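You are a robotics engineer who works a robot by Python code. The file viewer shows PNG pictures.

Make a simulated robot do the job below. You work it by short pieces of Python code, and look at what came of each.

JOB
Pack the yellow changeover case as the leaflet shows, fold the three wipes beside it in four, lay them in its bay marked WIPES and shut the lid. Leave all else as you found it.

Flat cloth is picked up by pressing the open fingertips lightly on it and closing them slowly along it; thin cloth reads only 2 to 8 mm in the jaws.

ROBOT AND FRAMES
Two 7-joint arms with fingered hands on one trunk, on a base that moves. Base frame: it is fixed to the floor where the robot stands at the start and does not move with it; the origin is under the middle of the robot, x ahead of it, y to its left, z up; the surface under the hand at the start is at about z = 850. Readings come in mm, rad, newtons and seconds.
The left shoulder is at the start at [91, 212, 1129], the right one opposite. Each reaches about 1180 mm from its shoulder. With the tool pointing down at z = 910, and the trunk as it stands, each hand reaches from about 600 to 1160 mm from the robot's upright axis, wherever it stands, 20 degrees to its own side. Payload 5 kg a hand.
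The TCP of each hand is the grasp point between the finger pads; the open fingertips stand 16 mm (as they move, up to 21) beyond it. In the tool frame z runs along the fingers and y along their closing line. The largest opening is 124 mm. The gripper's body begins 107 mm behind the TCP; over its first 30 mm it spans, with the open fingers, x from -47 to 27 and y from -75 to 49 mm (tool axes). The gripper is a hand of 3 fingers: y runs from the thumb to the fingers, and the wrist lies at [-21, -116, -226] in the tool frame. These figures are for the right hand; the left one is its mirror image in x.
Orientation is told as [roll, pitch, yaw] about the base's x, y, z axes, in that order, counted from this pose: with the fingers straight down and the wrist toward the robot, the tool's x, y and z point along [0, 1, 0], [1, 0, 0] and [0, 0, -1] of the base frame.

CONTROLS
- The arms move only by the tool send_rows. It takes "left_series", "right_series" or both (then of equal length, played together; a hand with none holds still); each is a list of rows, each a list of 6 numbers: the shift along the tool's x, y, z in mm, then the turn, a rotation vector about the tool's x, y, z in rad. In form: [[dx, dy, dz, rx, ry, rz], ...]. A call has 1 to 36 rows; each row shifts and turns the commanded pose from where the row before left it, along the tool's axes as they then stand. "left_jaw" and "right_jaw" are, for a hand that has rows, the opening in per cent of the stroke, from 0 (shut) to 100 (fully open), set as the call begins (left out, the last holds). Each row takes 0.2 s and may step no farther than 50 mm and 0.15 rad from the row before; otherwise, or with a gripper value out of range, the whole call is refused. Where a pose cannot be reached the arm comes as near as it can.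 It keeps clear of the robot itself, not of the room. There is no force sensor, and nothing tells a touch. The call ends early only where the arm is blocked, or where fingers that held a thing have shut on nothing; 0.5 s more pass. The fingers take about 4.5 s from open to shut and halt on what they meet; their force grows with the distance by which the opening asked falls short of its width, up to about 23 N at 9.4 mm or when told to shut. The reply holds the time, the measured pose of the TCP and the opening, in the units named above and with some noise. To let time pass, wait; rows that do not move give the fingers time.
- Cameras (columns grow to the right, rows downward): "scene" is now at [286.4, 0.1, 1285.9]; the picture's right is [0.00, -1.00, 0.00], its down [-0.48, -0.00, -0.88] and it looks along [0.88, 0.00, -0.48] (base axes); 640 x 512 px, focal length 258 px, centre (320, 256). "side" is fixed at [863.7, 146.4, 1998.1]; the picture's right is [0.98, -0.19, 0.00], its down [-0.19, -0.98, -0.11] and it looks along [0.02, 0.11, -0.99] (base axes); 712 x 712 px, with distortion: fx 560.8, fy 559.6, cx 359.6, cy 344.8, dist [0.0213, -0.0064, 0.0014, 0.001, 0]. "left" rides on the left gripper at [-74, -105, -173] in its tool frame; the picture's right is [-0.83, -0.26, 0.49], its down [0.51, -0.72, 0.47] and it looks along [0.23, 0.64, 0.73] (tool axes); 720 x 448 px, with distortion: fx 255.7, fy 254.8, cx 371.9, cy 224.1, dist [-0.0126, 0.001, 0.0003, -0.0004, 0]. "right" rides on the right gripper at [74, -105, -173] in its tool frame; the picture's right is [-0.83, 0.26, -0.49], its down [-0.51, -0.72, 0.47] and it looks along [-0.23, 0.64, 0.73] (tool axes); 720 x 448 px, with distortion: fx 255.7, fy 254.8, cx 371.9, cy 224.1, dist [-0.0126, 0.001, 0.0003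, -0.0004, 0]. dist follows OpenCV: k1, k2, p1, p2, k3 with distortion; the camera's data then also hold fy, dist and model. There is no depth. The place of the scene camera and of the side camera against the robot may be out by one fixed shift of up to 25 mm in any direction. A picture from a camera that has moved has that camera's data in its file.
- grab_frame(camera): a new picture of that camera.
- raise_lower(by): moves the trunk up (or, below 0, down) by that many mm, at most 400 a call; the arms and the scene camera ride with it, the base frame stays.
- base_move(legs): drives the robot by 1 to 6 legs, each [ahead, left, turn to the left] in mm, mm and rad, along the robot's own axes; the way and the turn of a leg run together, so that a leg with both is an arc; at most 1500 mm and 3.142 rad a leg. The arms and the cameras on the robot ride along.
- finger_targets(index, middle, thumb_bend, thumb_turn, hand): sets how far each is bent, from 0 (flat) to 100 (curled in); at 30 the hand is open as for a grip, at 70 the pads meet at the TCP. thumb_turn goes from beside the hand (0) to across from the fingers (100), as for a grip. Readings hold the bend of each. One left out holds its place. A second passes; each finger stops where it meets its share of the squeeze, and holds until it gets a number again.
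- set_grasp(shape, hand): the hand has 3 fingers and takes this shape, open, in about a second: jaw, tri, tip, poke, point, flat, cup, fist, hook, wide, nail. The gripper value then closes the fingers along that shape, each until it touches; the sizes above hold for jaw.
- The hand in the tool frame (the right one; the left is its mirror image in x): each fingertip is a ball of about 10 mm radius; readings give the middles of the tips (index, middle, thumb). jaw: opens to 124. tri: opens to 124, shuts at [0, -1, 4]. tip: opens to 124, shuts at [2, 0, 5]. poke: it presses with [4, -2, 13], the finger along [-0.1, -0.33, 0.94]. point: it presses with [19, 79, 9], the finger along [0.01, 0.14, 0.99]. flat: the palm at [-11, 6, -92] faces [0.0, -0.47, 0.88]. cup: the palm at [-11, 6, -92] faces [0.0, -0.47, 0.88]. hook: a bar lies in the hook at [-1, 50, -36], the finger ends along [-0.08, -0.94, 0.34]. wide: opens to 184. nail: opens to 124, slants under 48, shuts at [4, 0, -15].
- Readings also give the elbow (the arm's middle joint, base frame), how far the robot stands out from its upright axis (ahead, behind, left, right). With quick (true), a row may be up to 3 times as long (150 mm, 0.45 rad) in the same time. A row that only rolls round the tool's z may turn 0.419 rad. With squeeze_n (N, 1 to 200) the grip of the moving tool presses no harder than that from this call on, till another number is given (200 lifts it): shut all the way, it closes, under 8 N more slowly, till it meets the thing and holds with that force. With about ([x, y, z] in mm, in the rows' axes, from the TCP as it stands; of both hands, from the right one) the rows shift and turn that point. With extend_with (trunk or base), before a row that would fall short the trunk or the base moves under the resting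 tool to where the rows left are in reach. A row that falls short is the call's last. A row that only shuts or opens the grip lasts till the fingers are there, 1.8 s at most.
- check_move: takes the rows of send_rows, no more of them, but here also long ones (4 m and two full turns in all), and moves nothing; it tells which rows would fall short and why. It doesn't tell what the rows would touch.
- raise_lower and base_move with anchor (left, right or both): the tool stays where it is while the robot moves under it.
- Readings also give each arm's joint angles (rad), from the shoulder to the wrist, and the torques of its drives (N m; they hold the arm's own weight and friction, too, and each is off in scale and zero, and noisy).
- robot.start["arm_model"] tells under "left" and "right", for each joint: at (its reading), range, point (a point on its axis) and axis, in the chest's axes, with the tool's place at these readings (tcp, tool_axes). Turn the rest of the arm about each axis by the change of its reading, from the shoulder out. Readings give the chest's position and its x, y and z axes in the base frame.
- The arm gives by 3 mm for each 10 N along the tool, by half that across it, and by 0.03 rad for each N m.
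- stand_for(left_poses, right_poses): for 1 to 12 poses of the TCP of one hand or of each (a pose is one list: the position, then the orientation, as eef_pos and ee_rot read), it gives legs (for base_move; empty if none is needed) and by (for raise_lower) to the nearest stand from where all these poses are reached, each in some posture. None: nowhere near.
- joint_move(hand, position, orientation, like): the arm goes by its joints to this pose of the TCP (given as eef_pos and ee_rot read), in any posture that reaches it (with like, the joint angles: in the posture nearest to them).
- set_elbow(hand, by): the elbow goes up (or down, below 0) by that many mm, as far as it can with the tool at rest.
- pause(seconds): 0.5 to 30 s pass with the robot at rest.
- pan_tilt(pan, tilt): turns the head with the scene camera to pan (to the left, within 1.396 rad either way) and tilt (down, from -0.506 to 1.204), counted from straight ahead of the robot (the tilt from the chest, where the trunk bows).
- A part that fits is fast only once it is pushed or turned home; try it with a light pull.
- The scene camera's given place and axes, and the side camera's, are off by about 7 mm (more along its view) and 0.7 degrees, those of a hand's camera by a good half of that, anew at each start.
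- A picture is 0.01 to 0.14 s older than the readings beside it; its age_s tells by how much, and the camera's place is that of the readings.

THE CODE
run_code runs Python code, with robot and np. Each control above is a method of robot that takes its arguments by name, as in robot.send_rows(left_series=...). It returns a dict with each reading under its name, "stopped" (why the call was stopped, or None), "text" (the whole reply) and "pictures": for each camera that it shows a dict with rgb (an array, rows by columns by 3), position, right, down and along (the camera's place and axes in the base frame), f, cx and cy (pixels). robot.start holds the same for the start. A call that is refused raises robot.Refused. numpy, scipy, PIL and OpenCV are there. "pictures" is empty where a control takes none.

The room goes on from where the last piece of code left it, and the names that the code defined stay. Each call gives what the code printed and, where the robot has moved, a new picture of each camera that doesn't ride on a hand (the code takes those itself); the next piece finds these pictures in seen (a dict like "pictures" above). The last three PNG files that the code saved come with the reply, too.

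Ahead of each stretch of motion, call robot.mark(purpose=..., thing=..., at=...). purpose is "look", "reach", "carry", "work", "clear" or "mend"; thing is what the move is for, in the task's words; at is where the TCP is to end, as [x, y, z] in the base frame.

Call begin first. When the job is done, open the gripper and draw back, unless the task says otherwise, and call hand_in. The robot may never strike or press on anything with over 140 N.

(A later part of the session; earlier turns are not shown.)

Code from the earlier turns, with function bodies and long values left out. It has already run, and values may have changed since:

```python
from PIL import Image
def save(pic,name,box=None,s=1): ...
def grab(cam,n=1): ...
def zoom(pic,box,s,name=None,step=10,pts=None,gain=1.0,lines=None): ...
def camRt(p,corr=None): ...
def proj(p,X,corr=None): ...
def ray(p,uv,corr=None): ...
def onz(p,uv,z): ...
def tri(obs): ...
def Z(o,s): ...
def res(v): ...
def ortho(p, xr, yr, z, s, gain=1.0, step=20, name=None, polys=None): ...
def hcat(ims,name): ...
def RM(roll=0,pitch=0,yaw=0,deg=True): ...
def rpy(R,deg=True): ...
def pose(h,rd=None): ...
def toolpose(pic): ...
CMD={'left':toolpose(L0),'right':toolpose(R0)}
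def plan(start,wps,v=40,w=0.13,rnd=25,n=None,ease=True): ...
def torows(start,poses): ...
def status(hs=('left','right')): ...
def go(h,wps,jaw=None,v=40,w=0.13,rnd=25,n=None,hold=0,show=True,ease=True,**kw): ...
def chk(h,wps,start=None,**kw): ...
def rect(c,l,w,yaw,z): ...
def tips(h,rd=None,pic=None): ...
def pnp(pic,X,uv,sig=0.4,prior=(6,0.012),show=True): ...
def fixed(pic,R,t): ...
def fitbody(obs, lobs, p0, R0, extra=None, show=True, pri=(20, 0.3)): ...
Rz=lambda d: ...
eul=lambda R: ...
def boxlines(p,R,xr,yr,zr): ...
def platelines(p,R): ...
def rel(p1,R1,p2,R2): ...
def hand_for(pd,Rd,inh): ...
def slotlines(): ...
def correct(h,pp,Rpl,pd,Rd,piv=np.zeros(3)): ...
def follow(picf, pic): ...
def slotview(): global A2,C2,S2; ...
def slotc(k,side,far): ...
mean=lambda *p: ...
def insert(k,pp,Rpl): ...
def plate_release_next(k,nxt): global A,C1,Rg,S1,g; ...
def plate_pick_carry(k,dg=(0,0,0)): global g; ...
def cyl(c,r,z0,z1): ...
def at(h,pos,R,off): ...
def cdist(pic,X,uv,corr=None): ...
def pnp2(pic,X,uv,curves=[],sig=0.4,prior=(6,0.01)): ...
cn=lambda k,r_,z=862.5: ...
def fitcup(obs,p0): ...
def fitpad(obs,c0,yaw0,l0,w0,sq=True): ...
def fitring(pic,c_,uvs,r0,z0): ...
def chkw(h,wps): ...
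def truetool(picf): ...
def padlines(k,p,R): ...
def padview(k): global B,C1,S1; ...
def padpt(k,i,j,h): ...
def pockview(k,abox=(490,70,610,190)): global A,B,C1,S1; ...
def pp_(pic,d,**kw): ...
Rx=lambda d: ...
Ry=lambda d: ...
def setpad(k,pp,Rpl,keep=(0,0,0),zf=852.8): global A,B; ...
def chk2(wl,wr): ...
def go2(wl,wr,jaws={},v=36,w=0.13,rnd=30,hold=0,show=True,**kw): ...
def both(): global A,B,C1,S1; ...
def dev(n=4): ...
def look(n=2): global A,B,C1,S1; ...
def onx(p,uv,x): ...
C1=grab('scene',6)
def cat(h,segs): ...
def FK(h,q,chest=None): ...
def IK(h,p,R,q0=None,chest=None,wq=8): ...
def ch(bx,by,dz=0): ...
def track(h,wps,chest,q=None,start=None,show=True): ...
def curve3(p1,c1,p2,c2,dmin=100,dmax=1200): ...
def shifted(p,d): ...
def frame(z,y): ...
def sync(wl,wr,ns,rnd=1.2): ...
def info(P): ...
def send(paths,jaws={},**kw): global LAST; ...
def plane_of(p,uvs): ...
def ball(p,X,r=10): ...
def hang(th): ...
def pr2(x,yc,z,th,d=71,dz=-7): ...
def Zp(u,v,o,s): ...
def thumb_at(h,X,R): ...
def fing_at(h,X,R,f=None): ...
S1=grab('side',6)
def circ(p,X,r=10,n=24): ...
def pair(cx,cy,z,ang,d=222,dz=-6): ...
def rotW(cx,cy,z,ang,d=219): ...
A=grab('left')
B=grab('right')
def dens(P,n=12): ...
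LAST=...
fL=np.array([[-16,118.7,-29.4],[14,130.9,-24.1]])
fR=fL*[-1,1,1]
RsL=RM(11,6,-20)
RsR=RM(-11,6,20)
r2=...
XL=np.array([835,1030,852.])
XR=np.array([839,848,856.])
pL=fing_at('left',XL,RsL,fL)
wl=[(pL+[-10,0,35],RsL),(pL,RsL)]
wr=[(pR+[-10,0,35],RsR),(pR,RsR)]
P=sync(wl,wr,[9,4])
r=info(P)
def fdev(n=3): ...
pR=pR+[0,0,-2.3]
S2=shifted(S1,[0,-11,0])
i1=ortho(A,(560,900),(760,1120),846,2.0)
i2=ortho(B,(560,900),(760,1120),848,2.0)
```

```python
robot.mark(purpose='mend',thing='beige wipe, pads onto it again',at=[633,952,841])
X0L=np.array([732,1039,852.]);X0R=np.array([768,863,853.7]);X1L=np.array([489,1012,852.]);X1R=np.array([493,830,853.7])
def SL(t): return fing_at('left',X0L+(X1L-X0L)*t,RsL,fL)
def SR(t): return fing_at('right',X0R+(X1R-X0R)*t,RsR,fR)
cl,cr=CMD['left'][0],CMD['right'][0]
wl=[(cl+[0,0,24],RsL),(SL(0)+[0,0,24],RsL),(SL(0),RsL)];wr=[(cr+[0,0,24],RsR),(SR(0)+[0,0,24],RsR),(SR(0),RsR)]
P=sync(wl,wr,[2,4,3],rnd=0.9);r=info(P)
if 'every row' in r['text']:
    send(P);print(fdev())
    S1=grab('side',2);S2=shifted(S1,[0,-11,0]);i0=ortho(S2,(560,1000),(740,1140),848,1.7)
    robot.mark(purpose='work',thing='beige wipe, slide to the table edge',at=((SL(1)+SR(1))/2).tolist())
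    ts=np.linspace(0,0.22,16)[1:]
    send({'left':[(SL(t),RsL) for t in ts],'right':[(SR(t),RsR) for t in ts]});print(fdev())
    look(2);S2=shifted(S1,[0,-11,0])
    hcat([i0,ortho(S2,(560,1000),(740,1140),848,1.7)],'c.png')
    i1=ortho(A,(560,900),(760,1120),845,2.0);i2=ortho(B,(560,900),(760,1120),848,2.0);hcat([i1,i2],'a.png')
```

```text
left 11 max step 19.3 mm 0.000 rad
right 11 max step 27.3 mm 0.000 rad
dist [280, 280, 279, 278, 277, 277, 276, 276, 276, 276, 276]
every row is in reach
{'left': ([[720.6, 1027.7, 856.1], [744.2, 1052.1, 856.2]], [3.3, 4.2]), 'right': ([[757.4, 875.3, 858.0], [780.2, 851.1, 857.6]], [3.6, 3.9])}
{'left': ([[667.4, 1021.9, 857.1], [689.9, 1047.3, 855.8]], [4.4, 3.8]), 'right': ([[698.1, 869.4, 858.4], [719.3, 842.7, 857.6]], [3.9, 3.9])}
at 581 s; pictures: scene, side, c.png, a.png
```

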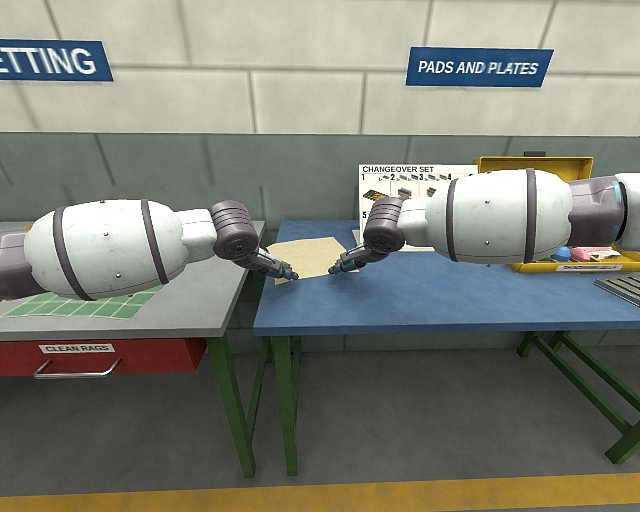

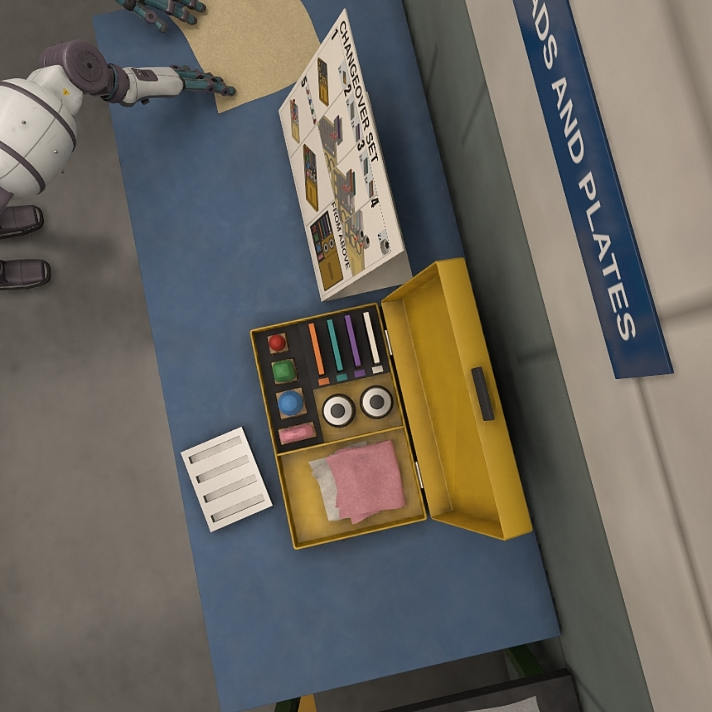

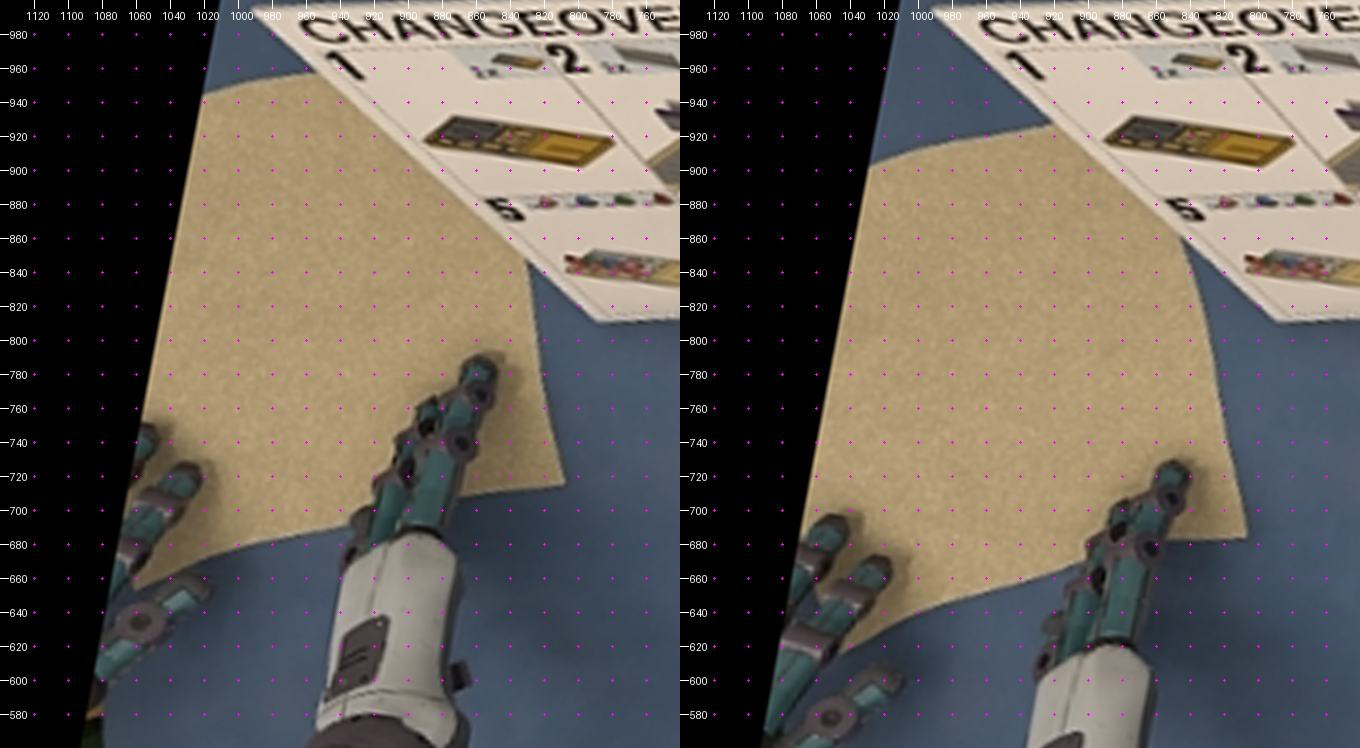

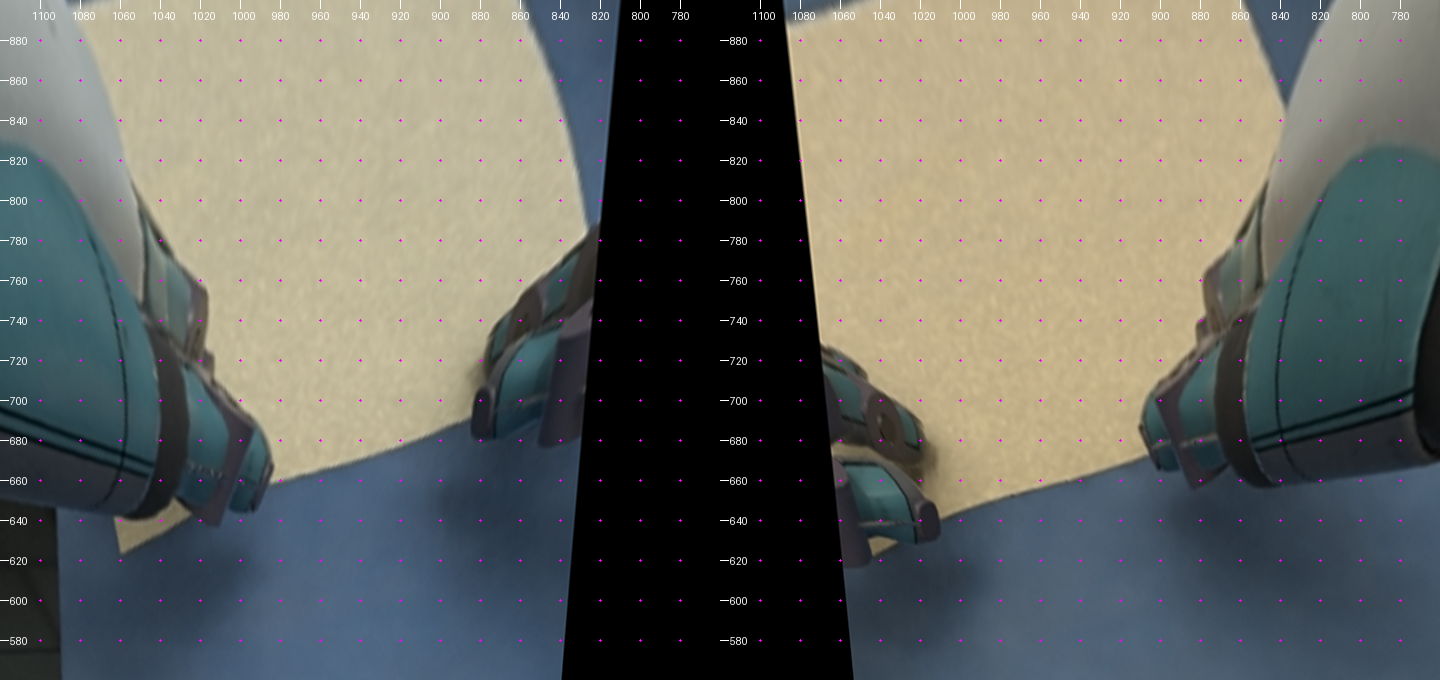

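```python
def FL(x,y,dz=0): return (fing_at('left',[x,y,852.+dz],RsL,fL),RsL)
def FR(x,y,dz=0): return (fing_at('right',[x,y,853.7+dz],RsR,fR),RsR)
cr=CMD['right'][0]
P=sync(None,[(cr+[0,0,22],RsR),FR(757,885,22),FR(757,885)],[2,3,2],rnd=0.9)
send(P)
P=sync([FL(624,1019)],[FR(607,835)],[12],rnd=0.9);r=info(P)
send(P);print(fdev())
look(2);S2=shifted(S1,[0,-11,0])
i1=ortho(C1,(420,940),(740,1140),849,1.7);i2=ortho(S2,(420,940),(740,1140),848,1.7);hcat([i1,i2],'c.png')
```

```text
left 14 max step 4.7 mm 0.000 rad
right 14 max step 13.2 mm 0.000 rad
dist [258, 259, 259, 261, 262, 264, 266, 268, 270, 273, 276, 279, 281, 282]
every row is in reach
{'left': ([[612.6, 1007.5, 859.1], [635.8, 1034.2, 855.1]], [6.3, 3.1]), 'right': ([[598.4, 847.7, 858.6], [619.1, 823.0, 856.8]], [4.2, 3.1])}
at 586 s; pictures: scene, side, c.png
```

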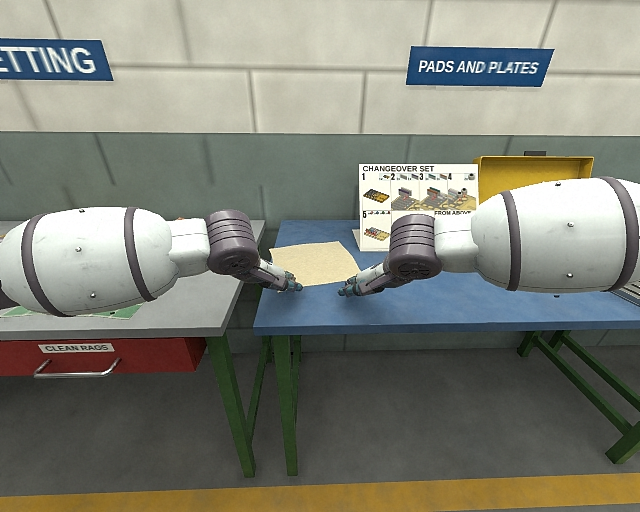

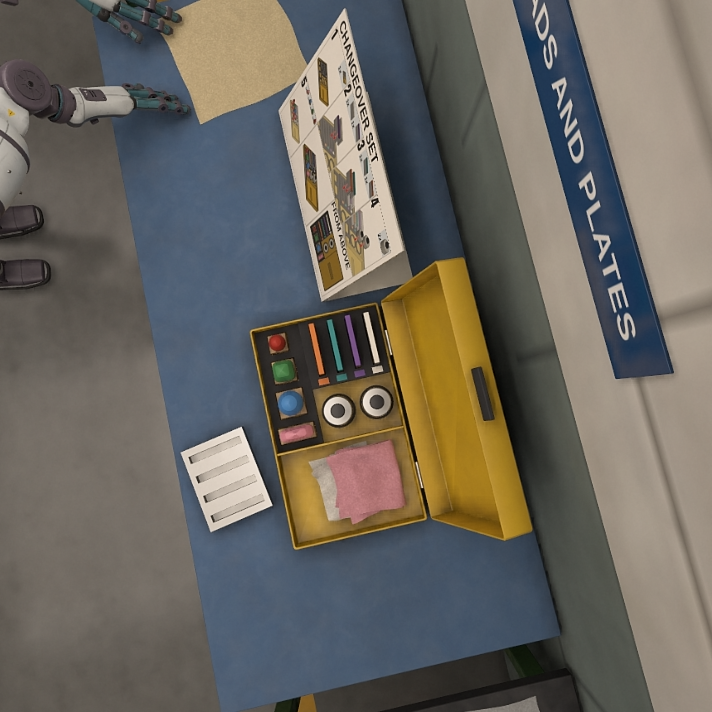

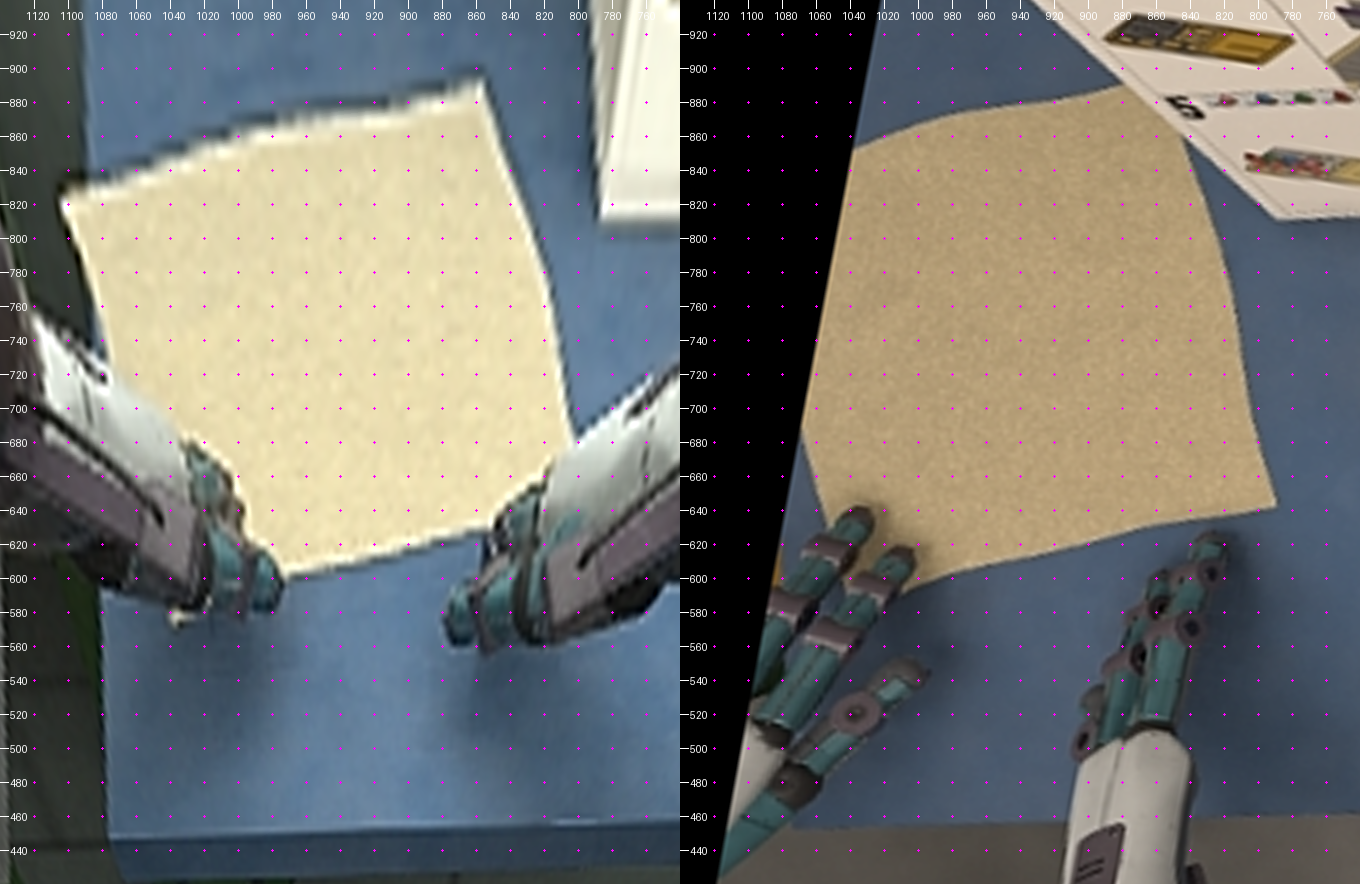

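```python
RpL=RM(0,0.2,-75);Pp=np.array([641,926,860.5])
robot.mark(purpose='mend',thing='beige wipe, pinch its near edge to draw it forward',at=Pp.tolist())
cl,cr=CMD['left'][0],CMD['right'][0]
wl=[(cl+[0,0,35],RsL),(Pp+[-6,4,62],RpL)];wr=[(cr+[0,0,35],RsR),([450,735,950],RM(0,-25,24))]
P=sync(wl,wr,[2,8],rnd=0.9);r=info(P);track('left',wl+[(Pp,RpL),([450,925,872],RM(0,0,-91))],None);track('right',wr,None)
if 'every row' in r['text']:
    send(P)
    LAST=robot.set_grasp(shape='jaw',hand='left');LAST=robot.set_grasp(shape='jaw',hand='right');status()
    look(3);S2=shifted(S1,[0,-11,0])
    i1=ortho(A,(540,900),(760,1120),846,2.0);i2=ortho(B,(540,900),(760,1120),849,2.0);hcat([i1,i2],'a.png')
```

```text
left 12 max step 24.3 mm 0.122 rad
right 12 max step 15.6 mm 0.073 rad
dist [282, 282, 280, 273, 267, 262, 259, 258, 260, 264, 268, 270]
every row is in reach
left [ 507. 1068.  874.] err 0.0 q [2.13, 0.81, -1.55, 1.95, 1.03, -1.32, 0.79] elbow [ 200. 1467. 1111.] wrist [ 413. 1079. 1111.]
left [635. 930. 922.] err 0.0 q [2.05, 0.45, -1.31, 1.24, 1.74, -1.19, -0.58] elbow [ 287. 1324. 1083.] wrist [ 626. 1047. 1148.]
left [641. 926. 860.] err 0.0 q [1.99, 0.44, -1.33, 1.21, 1.72, -1.13, -0.63] elbow [ 286. 1317. 1053.] wrist [ 632. 1043. 1086.]
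left [450 925 872] err 0.0 q [1.94, 0.66, -1.33, 1.77, 1.74, -1.14, -0.56] elbow [ 236. 1411. 1045.] wrist [ 473. 1040. 1098.]
right [490. 786. 876.] err 0.0 q [2.47, 0.8, -1.97, 2.0, 1.13, -1.1, 0.92] elbow [ 184.  401. 1217.] wrist [ 396.  775. 1112.]
right [450 735 950] err 0.0 q [2.39, 1.26, -1.87, 2.3, 0.65, -0.68, 1.1] elbow [  16.  278. 1155.] wrist [ 276.  634. 1105.]
left pos [635.2 929.9 924.3] rpy [ -0.06   0.   -75.  ] cmd [635.  930.  922.5] [  0.    0.2 -75. ] open 121.9 tips [[-9.8, 71.6, 4.4], [15.1, 71.9, 5.8], [-0.1, -73.3, 1.7]] elbow [286.0, 1325.1, 1090.1]
right pos [451.  736.5 951.3] rpy [  0.   -24.87  24.12] cmd [450. 735. 950.] [  0. -25.  24.] open 119.9 tips [[9.3, 74.6, 3.3], [-15.8, 75.2, 5.1], [12.1, -64.3, 4.6]] elbow [19.0, 278.9, 1155.9]
t 590.9 stopped None chest [-174.9, 935.2, 1139.0]
at 591 s; pictures: scene, side, a.png
```

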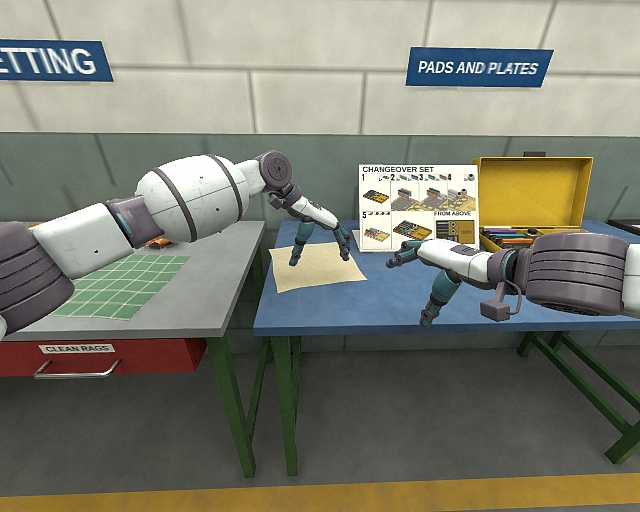

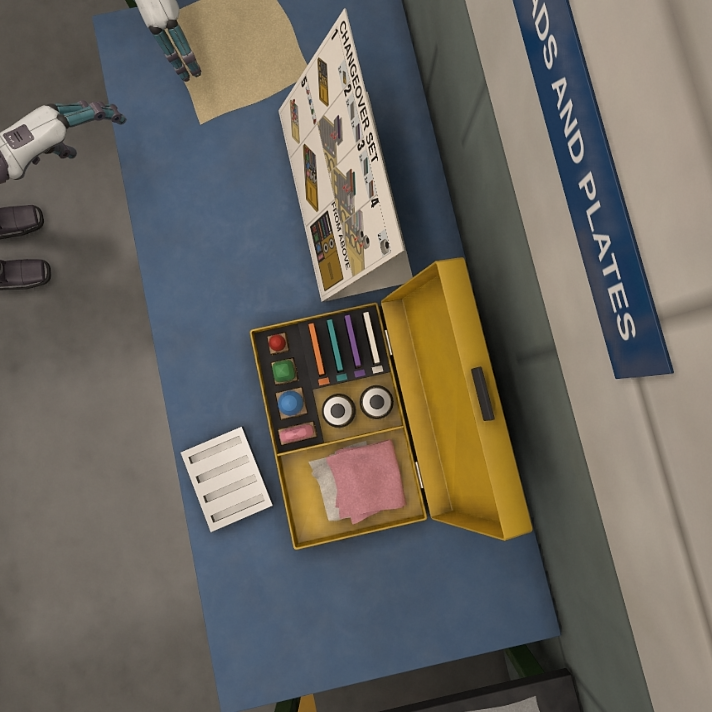

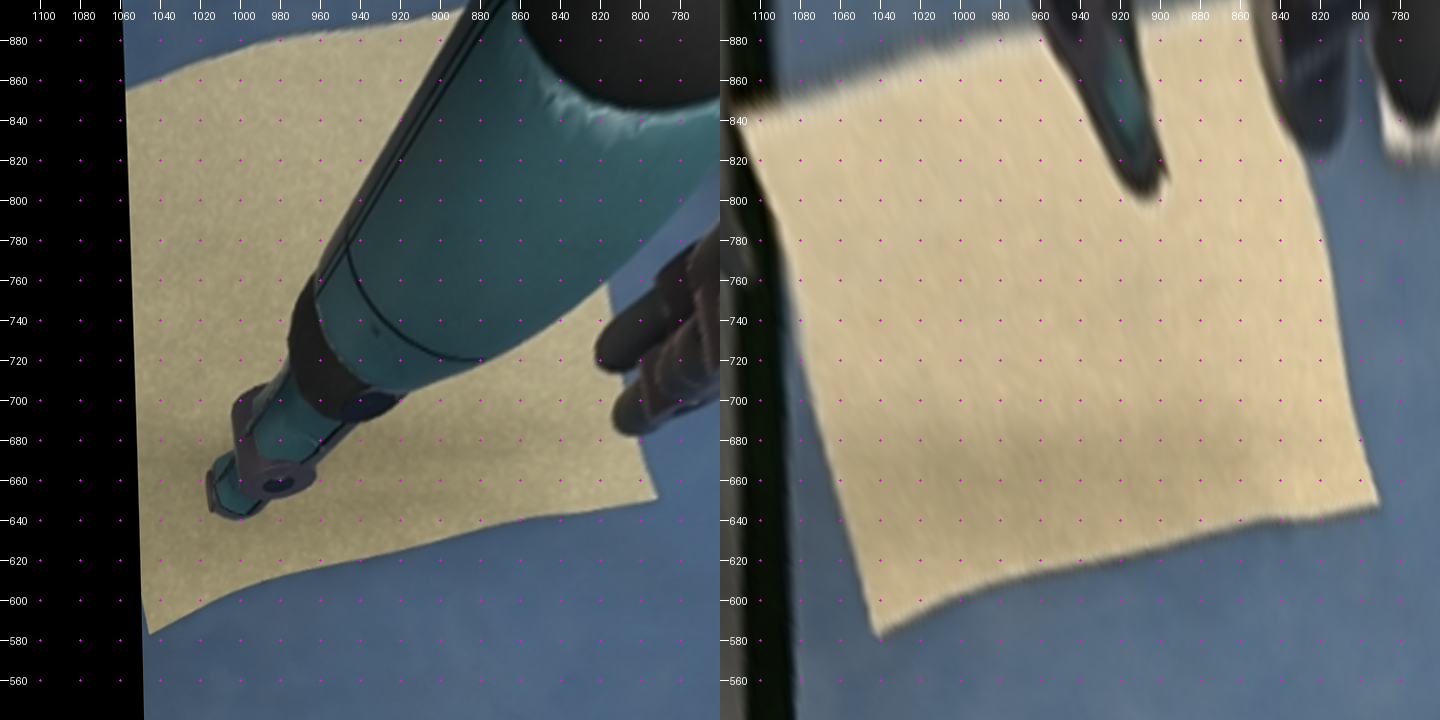

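```python
RpL=RM(0,0,-77);Pp=np.array([647,925,860.5])
L=cat('left',[([(Pp+[0,0,14],RpL)],7),([(Pp,RpL)],4)])
send({'left':L,'right':[CMD['right']]*11},{'left':60,'right':55});status();print(dev(4))
look(2)
i1=zoom(A,(290,190,450,370),4,step=20,gain=1.2);u=proj(B,Pp).astype(int);i2=zoom(B,(u[0]-60,u[1]-50,u[0]+60,u[1]+50),6,step=20,gain=1.2);hcat([i1,i2],'a.png')
```

```text
left pos [647.2 925.4 863.9] rpy [ -0.23  -0.11 -77.12] cmd [647.  925.  860.5] [  0.   0. -77.] open 74.6 tips [[-7.8, 47.3, 4.5], [15.0, 46.6, 5.2], [-0.3, -47.9, 3.7]] elbow [289.1, 1309.1, 1060.0]
right pos [450.7 736.5 951.7] rpy [  0.   -24.87  24.12] cmd [450. 735. 950.] [  0. -25.  24.] open 67.8 tips [[7.8, 44.5, 5.1], [-16.0, 43.2, 4.5], [0.4, -44.2, 4.2]] elbow [19.0, 278.9, 1155.9]
t 593.4 stopped None chest [-175.3, 935.2, 1138.6]
{'left': array([0.51, 1.6 , 2.45]), 'right': array([1.12, 1.53, 1.49])}
at 593 s; pictures: scene, side, a.png
```

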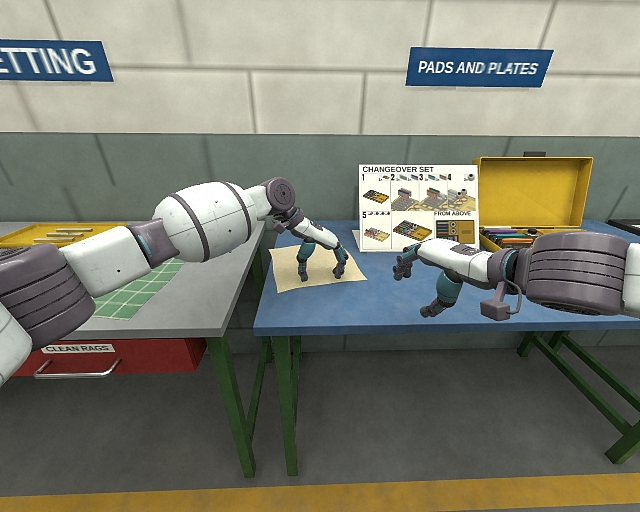

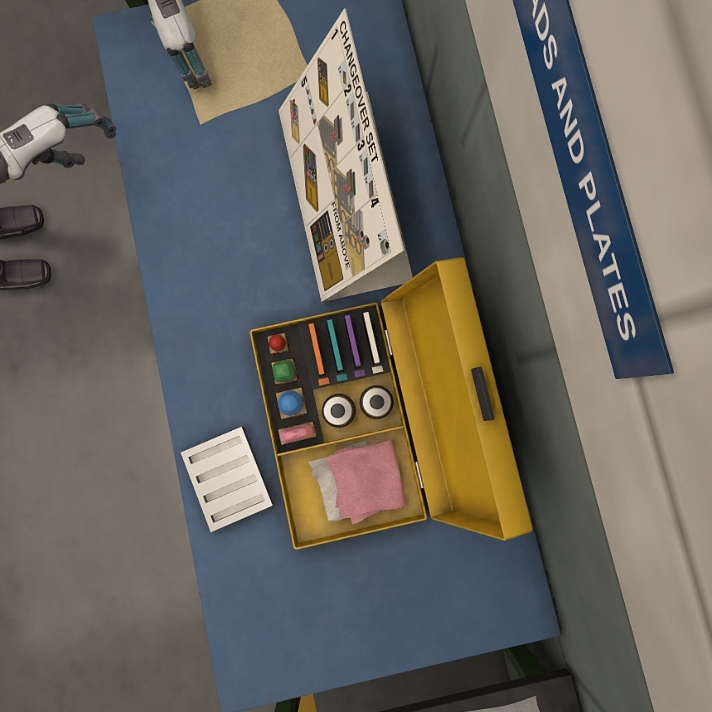

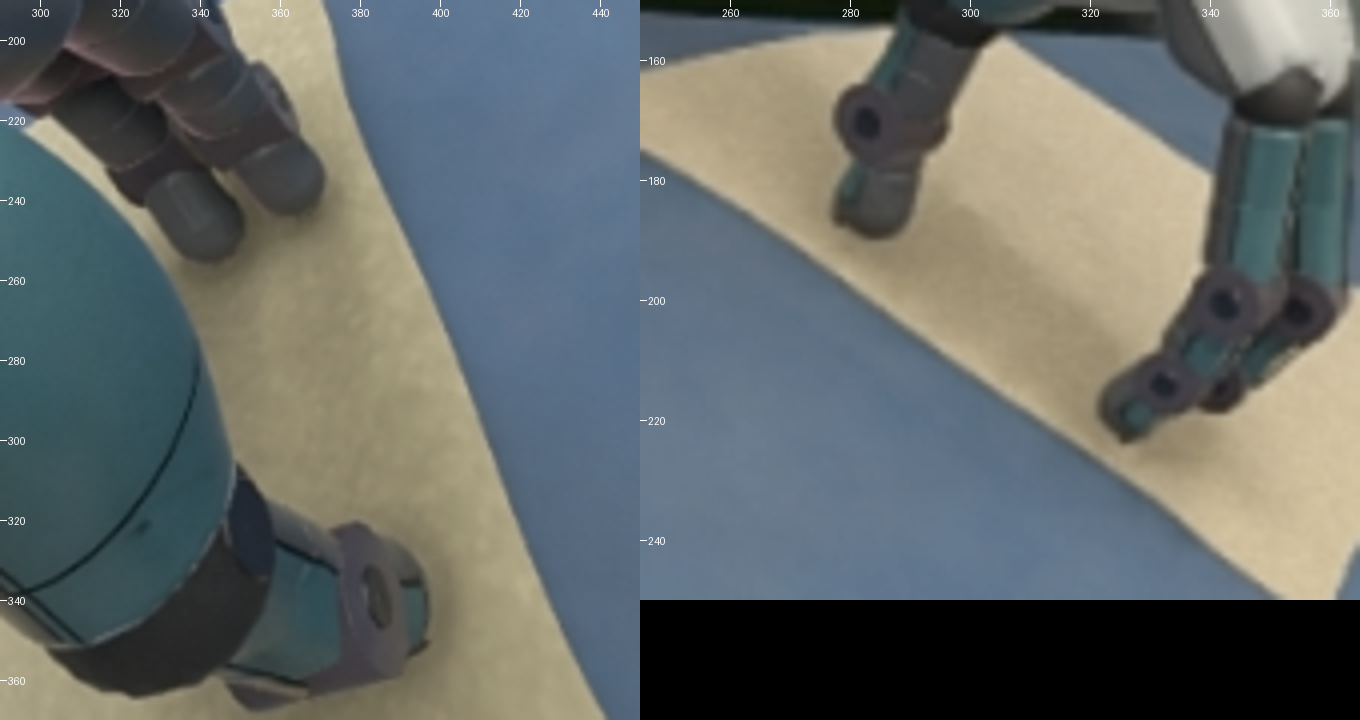

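```python
robot.mark(purpose='work',thing='beige wipe, pinch its near edge',at=[647,925,858])
Pp=np.array([647,925,858.])
send({'left':[(Pp,RpL)]});print(dev(3))
send({'left':[(Pp,RpL)]*14},{'left':0});status(['left']);print(dev(3))
look(2);S2=shifted(S1,[0,-11,0])
i1=zoom(A,(290,190,450,370),4,step=20,gain=1.2);u=proj(B,Pp).astype(int);i2=zoom(B,(u[0]-60,u[1]-50,u[0]+60,u[1]+50),6,step=20,gain=1.2);hcat([i1,i2],'a.png')
i1=ortho(A,(540,900),(760,1120),848,2.0);i2=ortho(B,(540,900),(760,1120),849,2.0);hcat([i1,i2],'b.png')
```

```text
{'left': array([0.14, 1.09, 4.91]), 'right': array([0.58, 1.59, 1.89])}
left pos [647.9 926.4 864.8] rpy [ -0.11   0.23 -77.12] cmd [647. 925. 858.] [  0.   0. -77.] open 0.0 tips [[-9.0, 3.4, 5.1], [14.9, -1.7, 3.2], [0.8, -12.8, 4.3]] elbow [290.0, 1306.9, 1061.0]
t 601.2 stopped None chest [-175.8, 935.6, 1138.5]
{'left': array([1.2 , 2.62, 6.1 ]), 'right': array([0.69, 1.39, 1.9 ])}
at 601 s; pictures: scene, side, a.png, b.png
```

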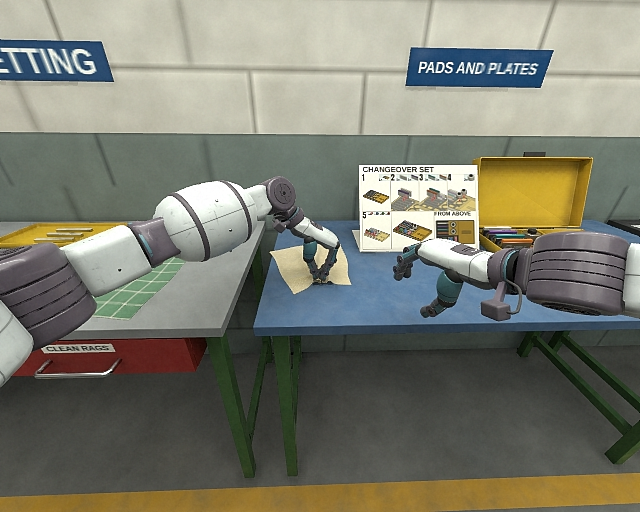

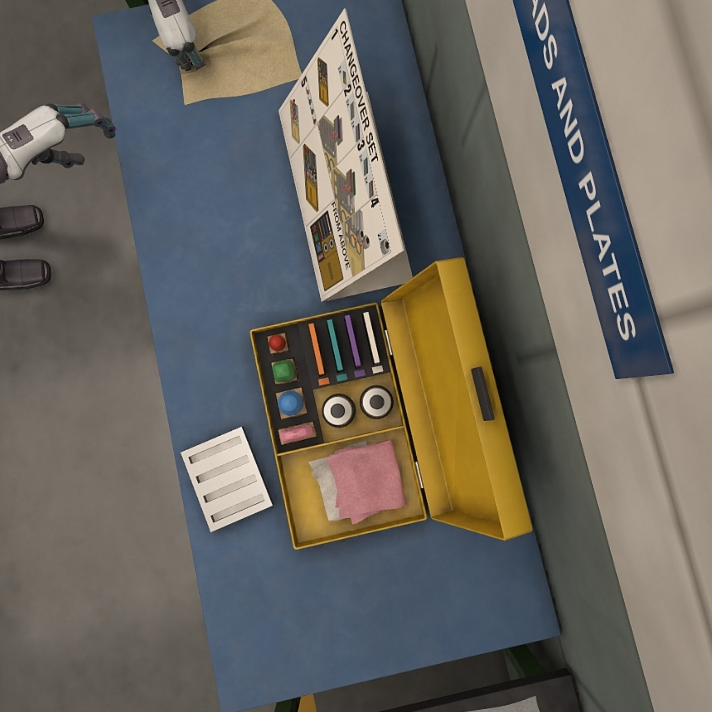

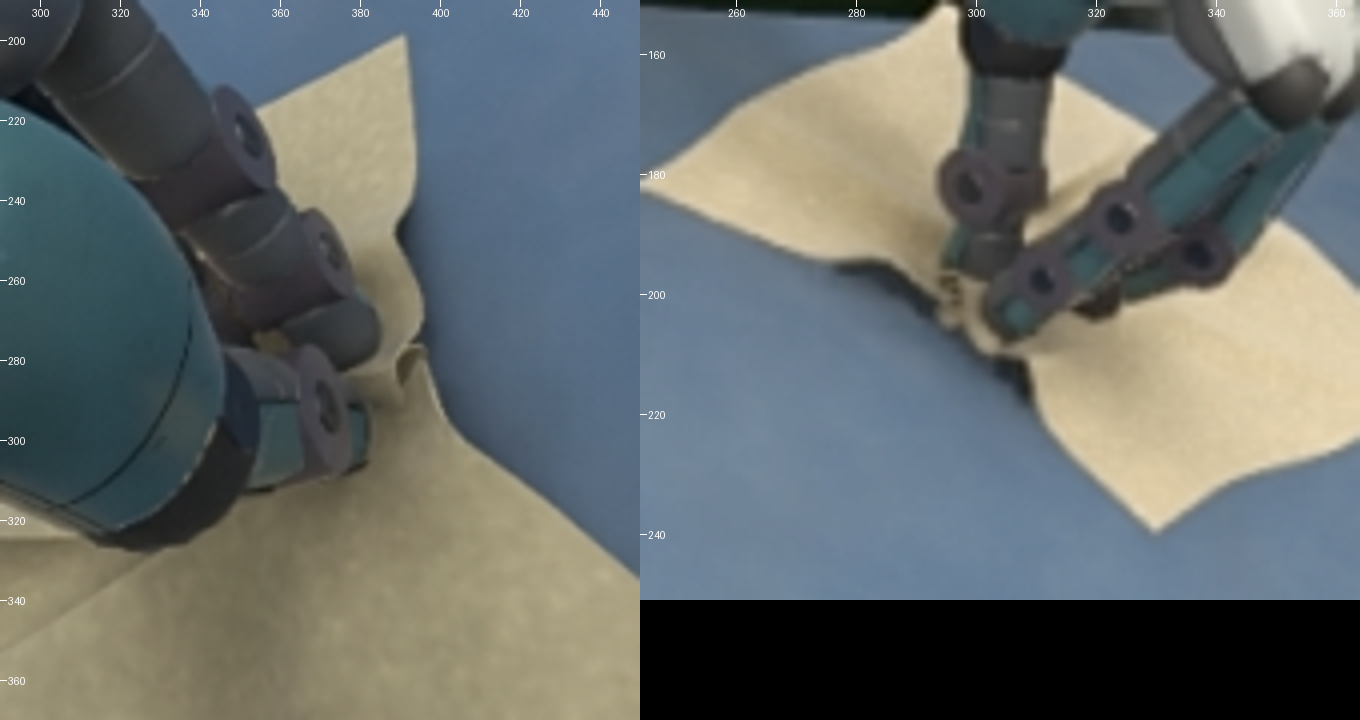

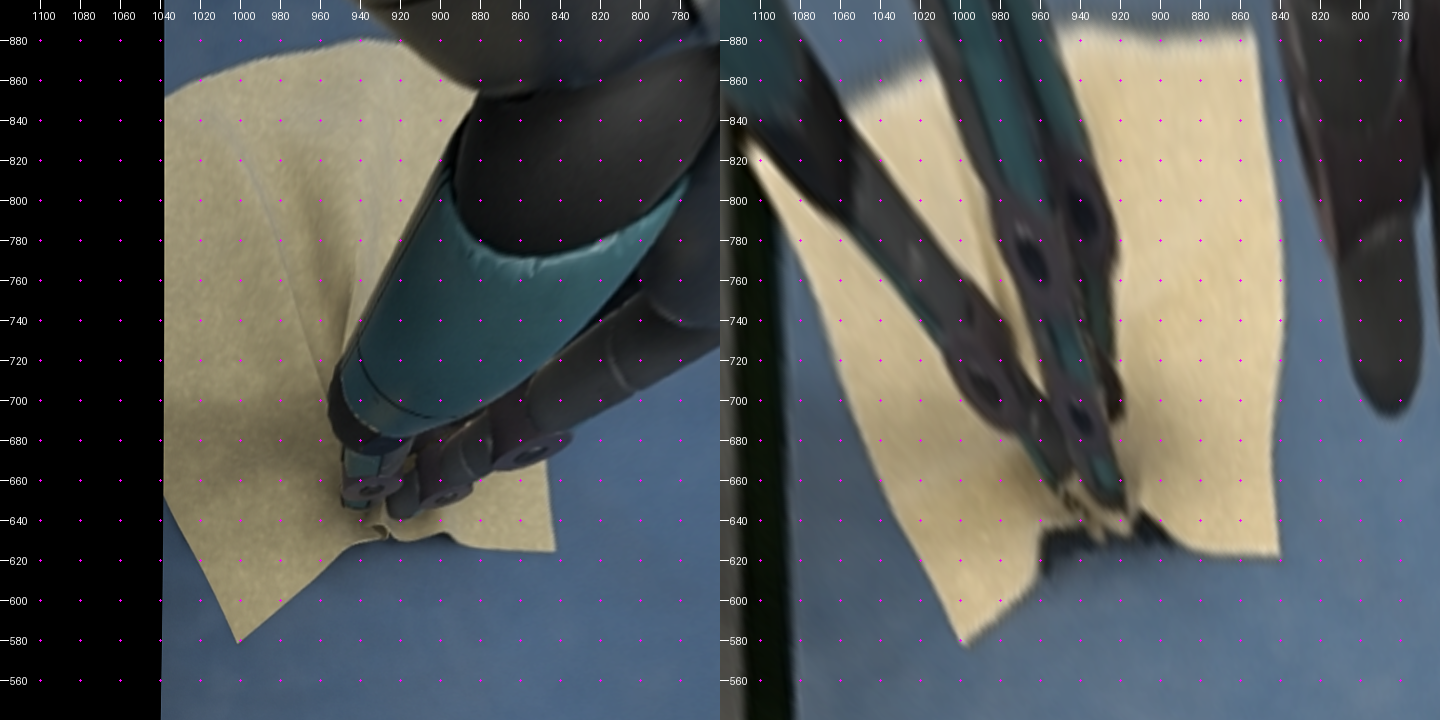

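```python
robot.mark(purpose='carry',thing='beige wipe, to the table edge',at=[466,926,866])
wl=[([645,925,869],RpL),([505,926,869],RM(0,0,-93))]
P=sync(wl,None,[2,9],rnd=0.9);r=info(P)
if 'every row' in r['text']:
    send(P);status(['left'])
    look(2);S2=shifted(S1,[0,-11,0])
    i1=ortho(A,(400,800),(760,1120),848,2.0);i2=ortho(B,(400,800),(760,1120),849,2.0);hcat([i1,i2],'a.png')
    i1=ortho(C1,(400,800),(760,1120),849,2.0);i2=ortho(S2,(400,800),(760,1120),848,2.0);hcat([i1,i2],'c.png')
```

```text
left 13 max step 15.6 mm 0.031 rad
every row is in reach
left pos [505.5 926.4 870.3] rpy [  0.23   0.11 -93.22] cmd [505. 926. 869.] [  0.   0. -93.] open 0.0 tips [[-9.0, 3.4, 5.1], [14.9, -1.7, 3.2], [0.7, -11.9, 4.1]] elbow [254.1, 1383.1, 1055.0]
t 604.2 stopped None chest [-174.8, 935.3, 1138.6]
at 604 s; pictures: scene, side, a.png, c.png
```

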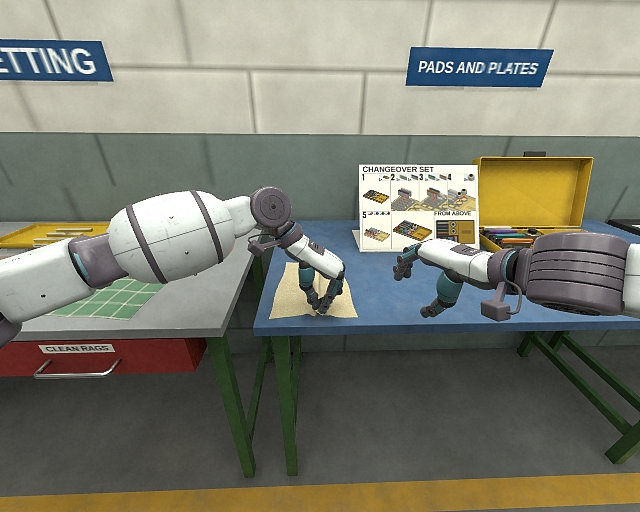

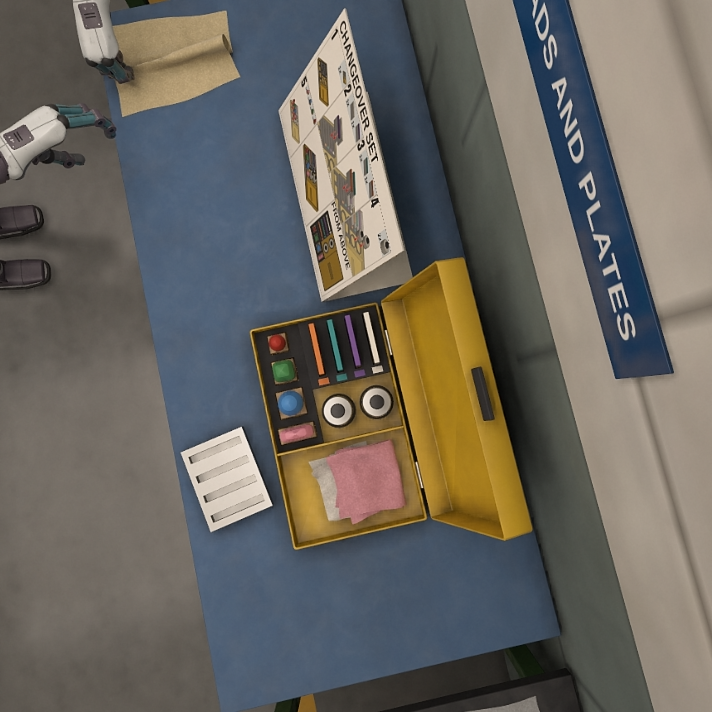

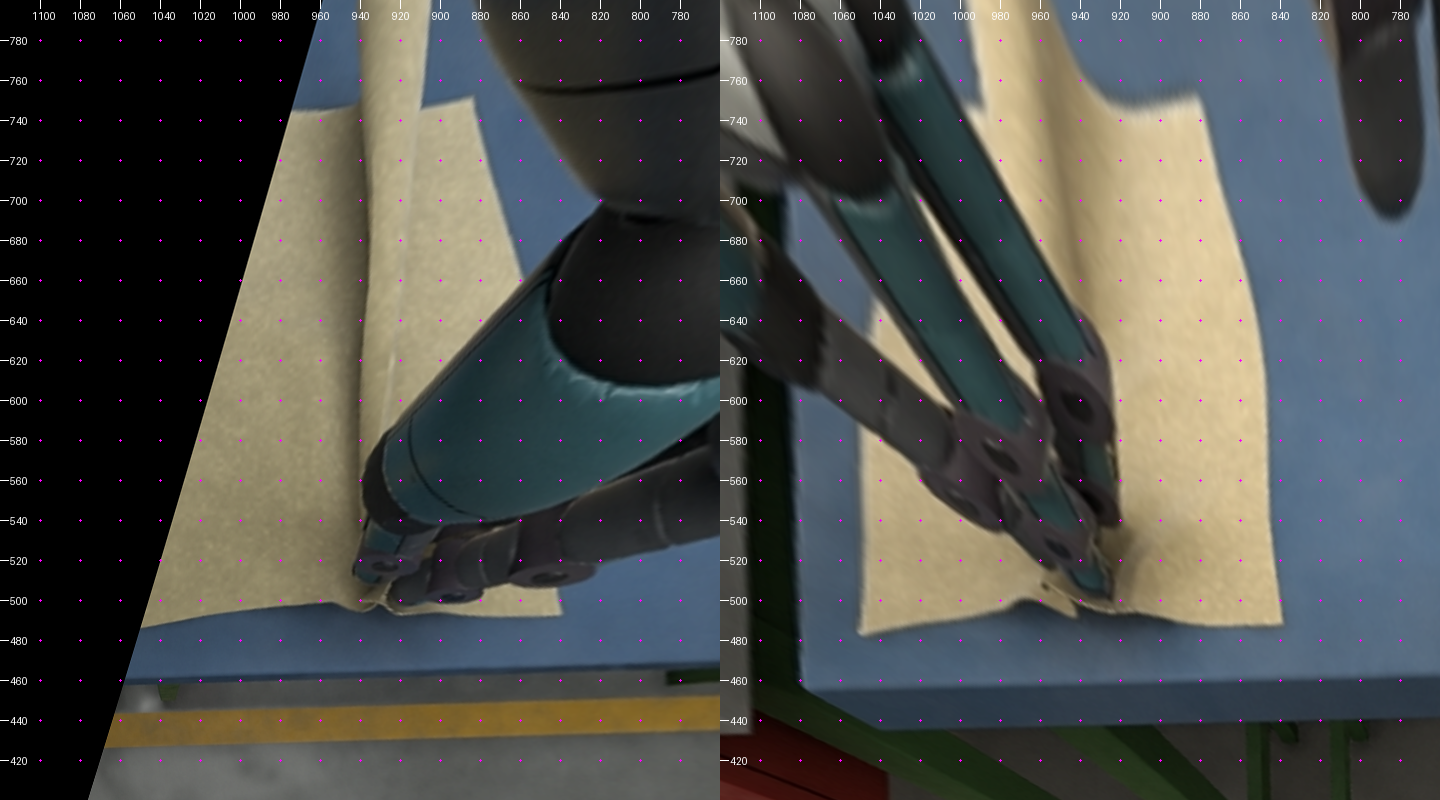

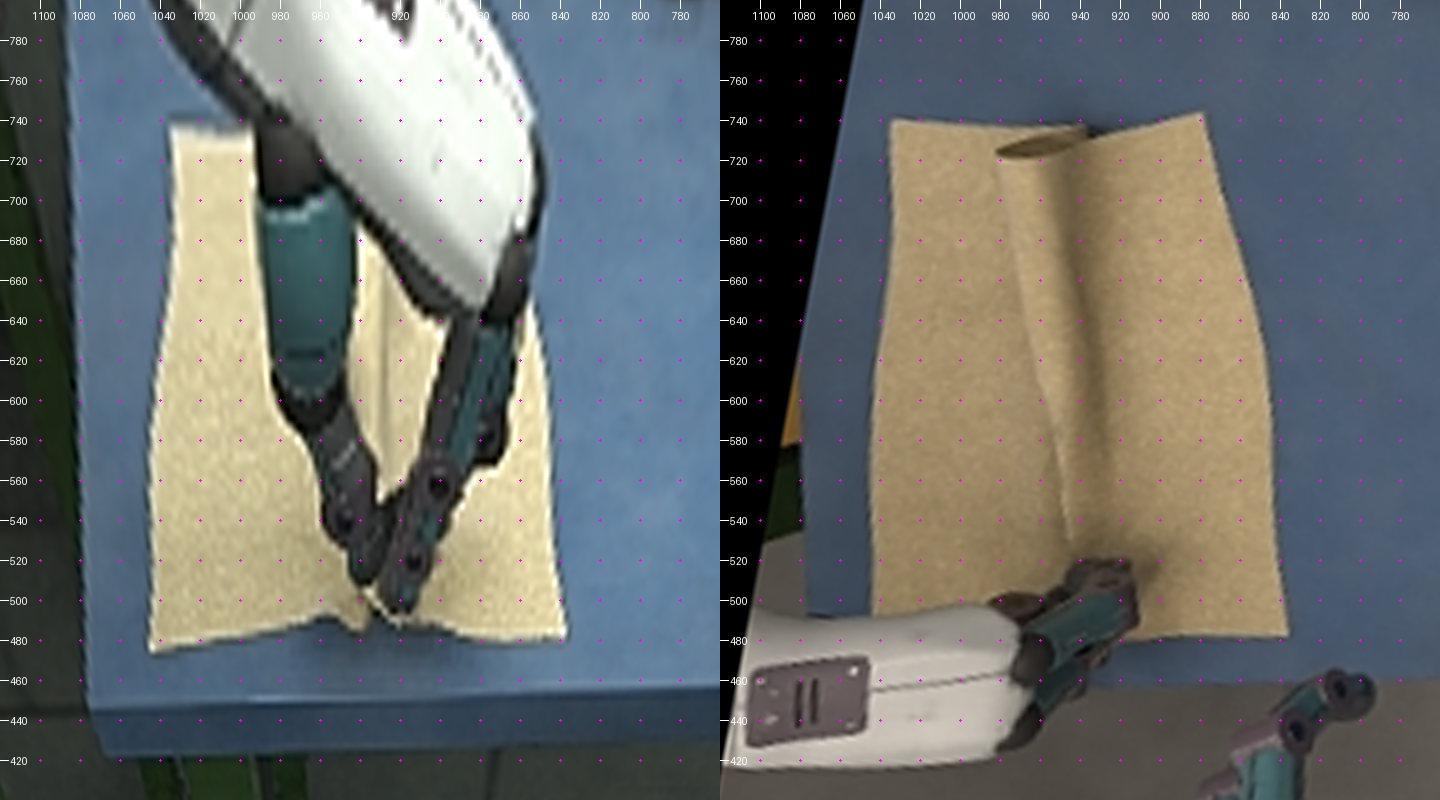

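```python
P=sync([([450,922,869],RM(0,0,-93))],None,[5],rnd=0.9);r=info(P)
if 'every row' in r['text']:
    send(P);status(['left'])
    look(2);S2=shifted(S1,[0,-11,0])
    i1=ortho(C1,(400,720),(760,1120),849,2.0);i2=ortho(S2,(400,720),(760,1120),848,2.0);hcat([i1,i2],'c.png')
    zoom(B,(120,150,360,330),5,'a.png',step=20)
```

```text
left 7 max step 11.0 mm 0.000 rad
every row is in reach
left pos [450.4 922.5 870.5] rpy [  0.17   0.17 -93.11] cmd [450. 922. 869.] [  0.   0. -93.] open 0.0 tips [[-9.0, 3.4, 5.1], [14.9, -1.7, 3.2], [0.7, -11.9, 4.1]] elbow [239.0, 1406.9, 1054.1]
t 605.9 stopped None chest [-174.8, 935.4, 1138.5]
at 606 s; pictures: scene, side, c.png, a.png
```

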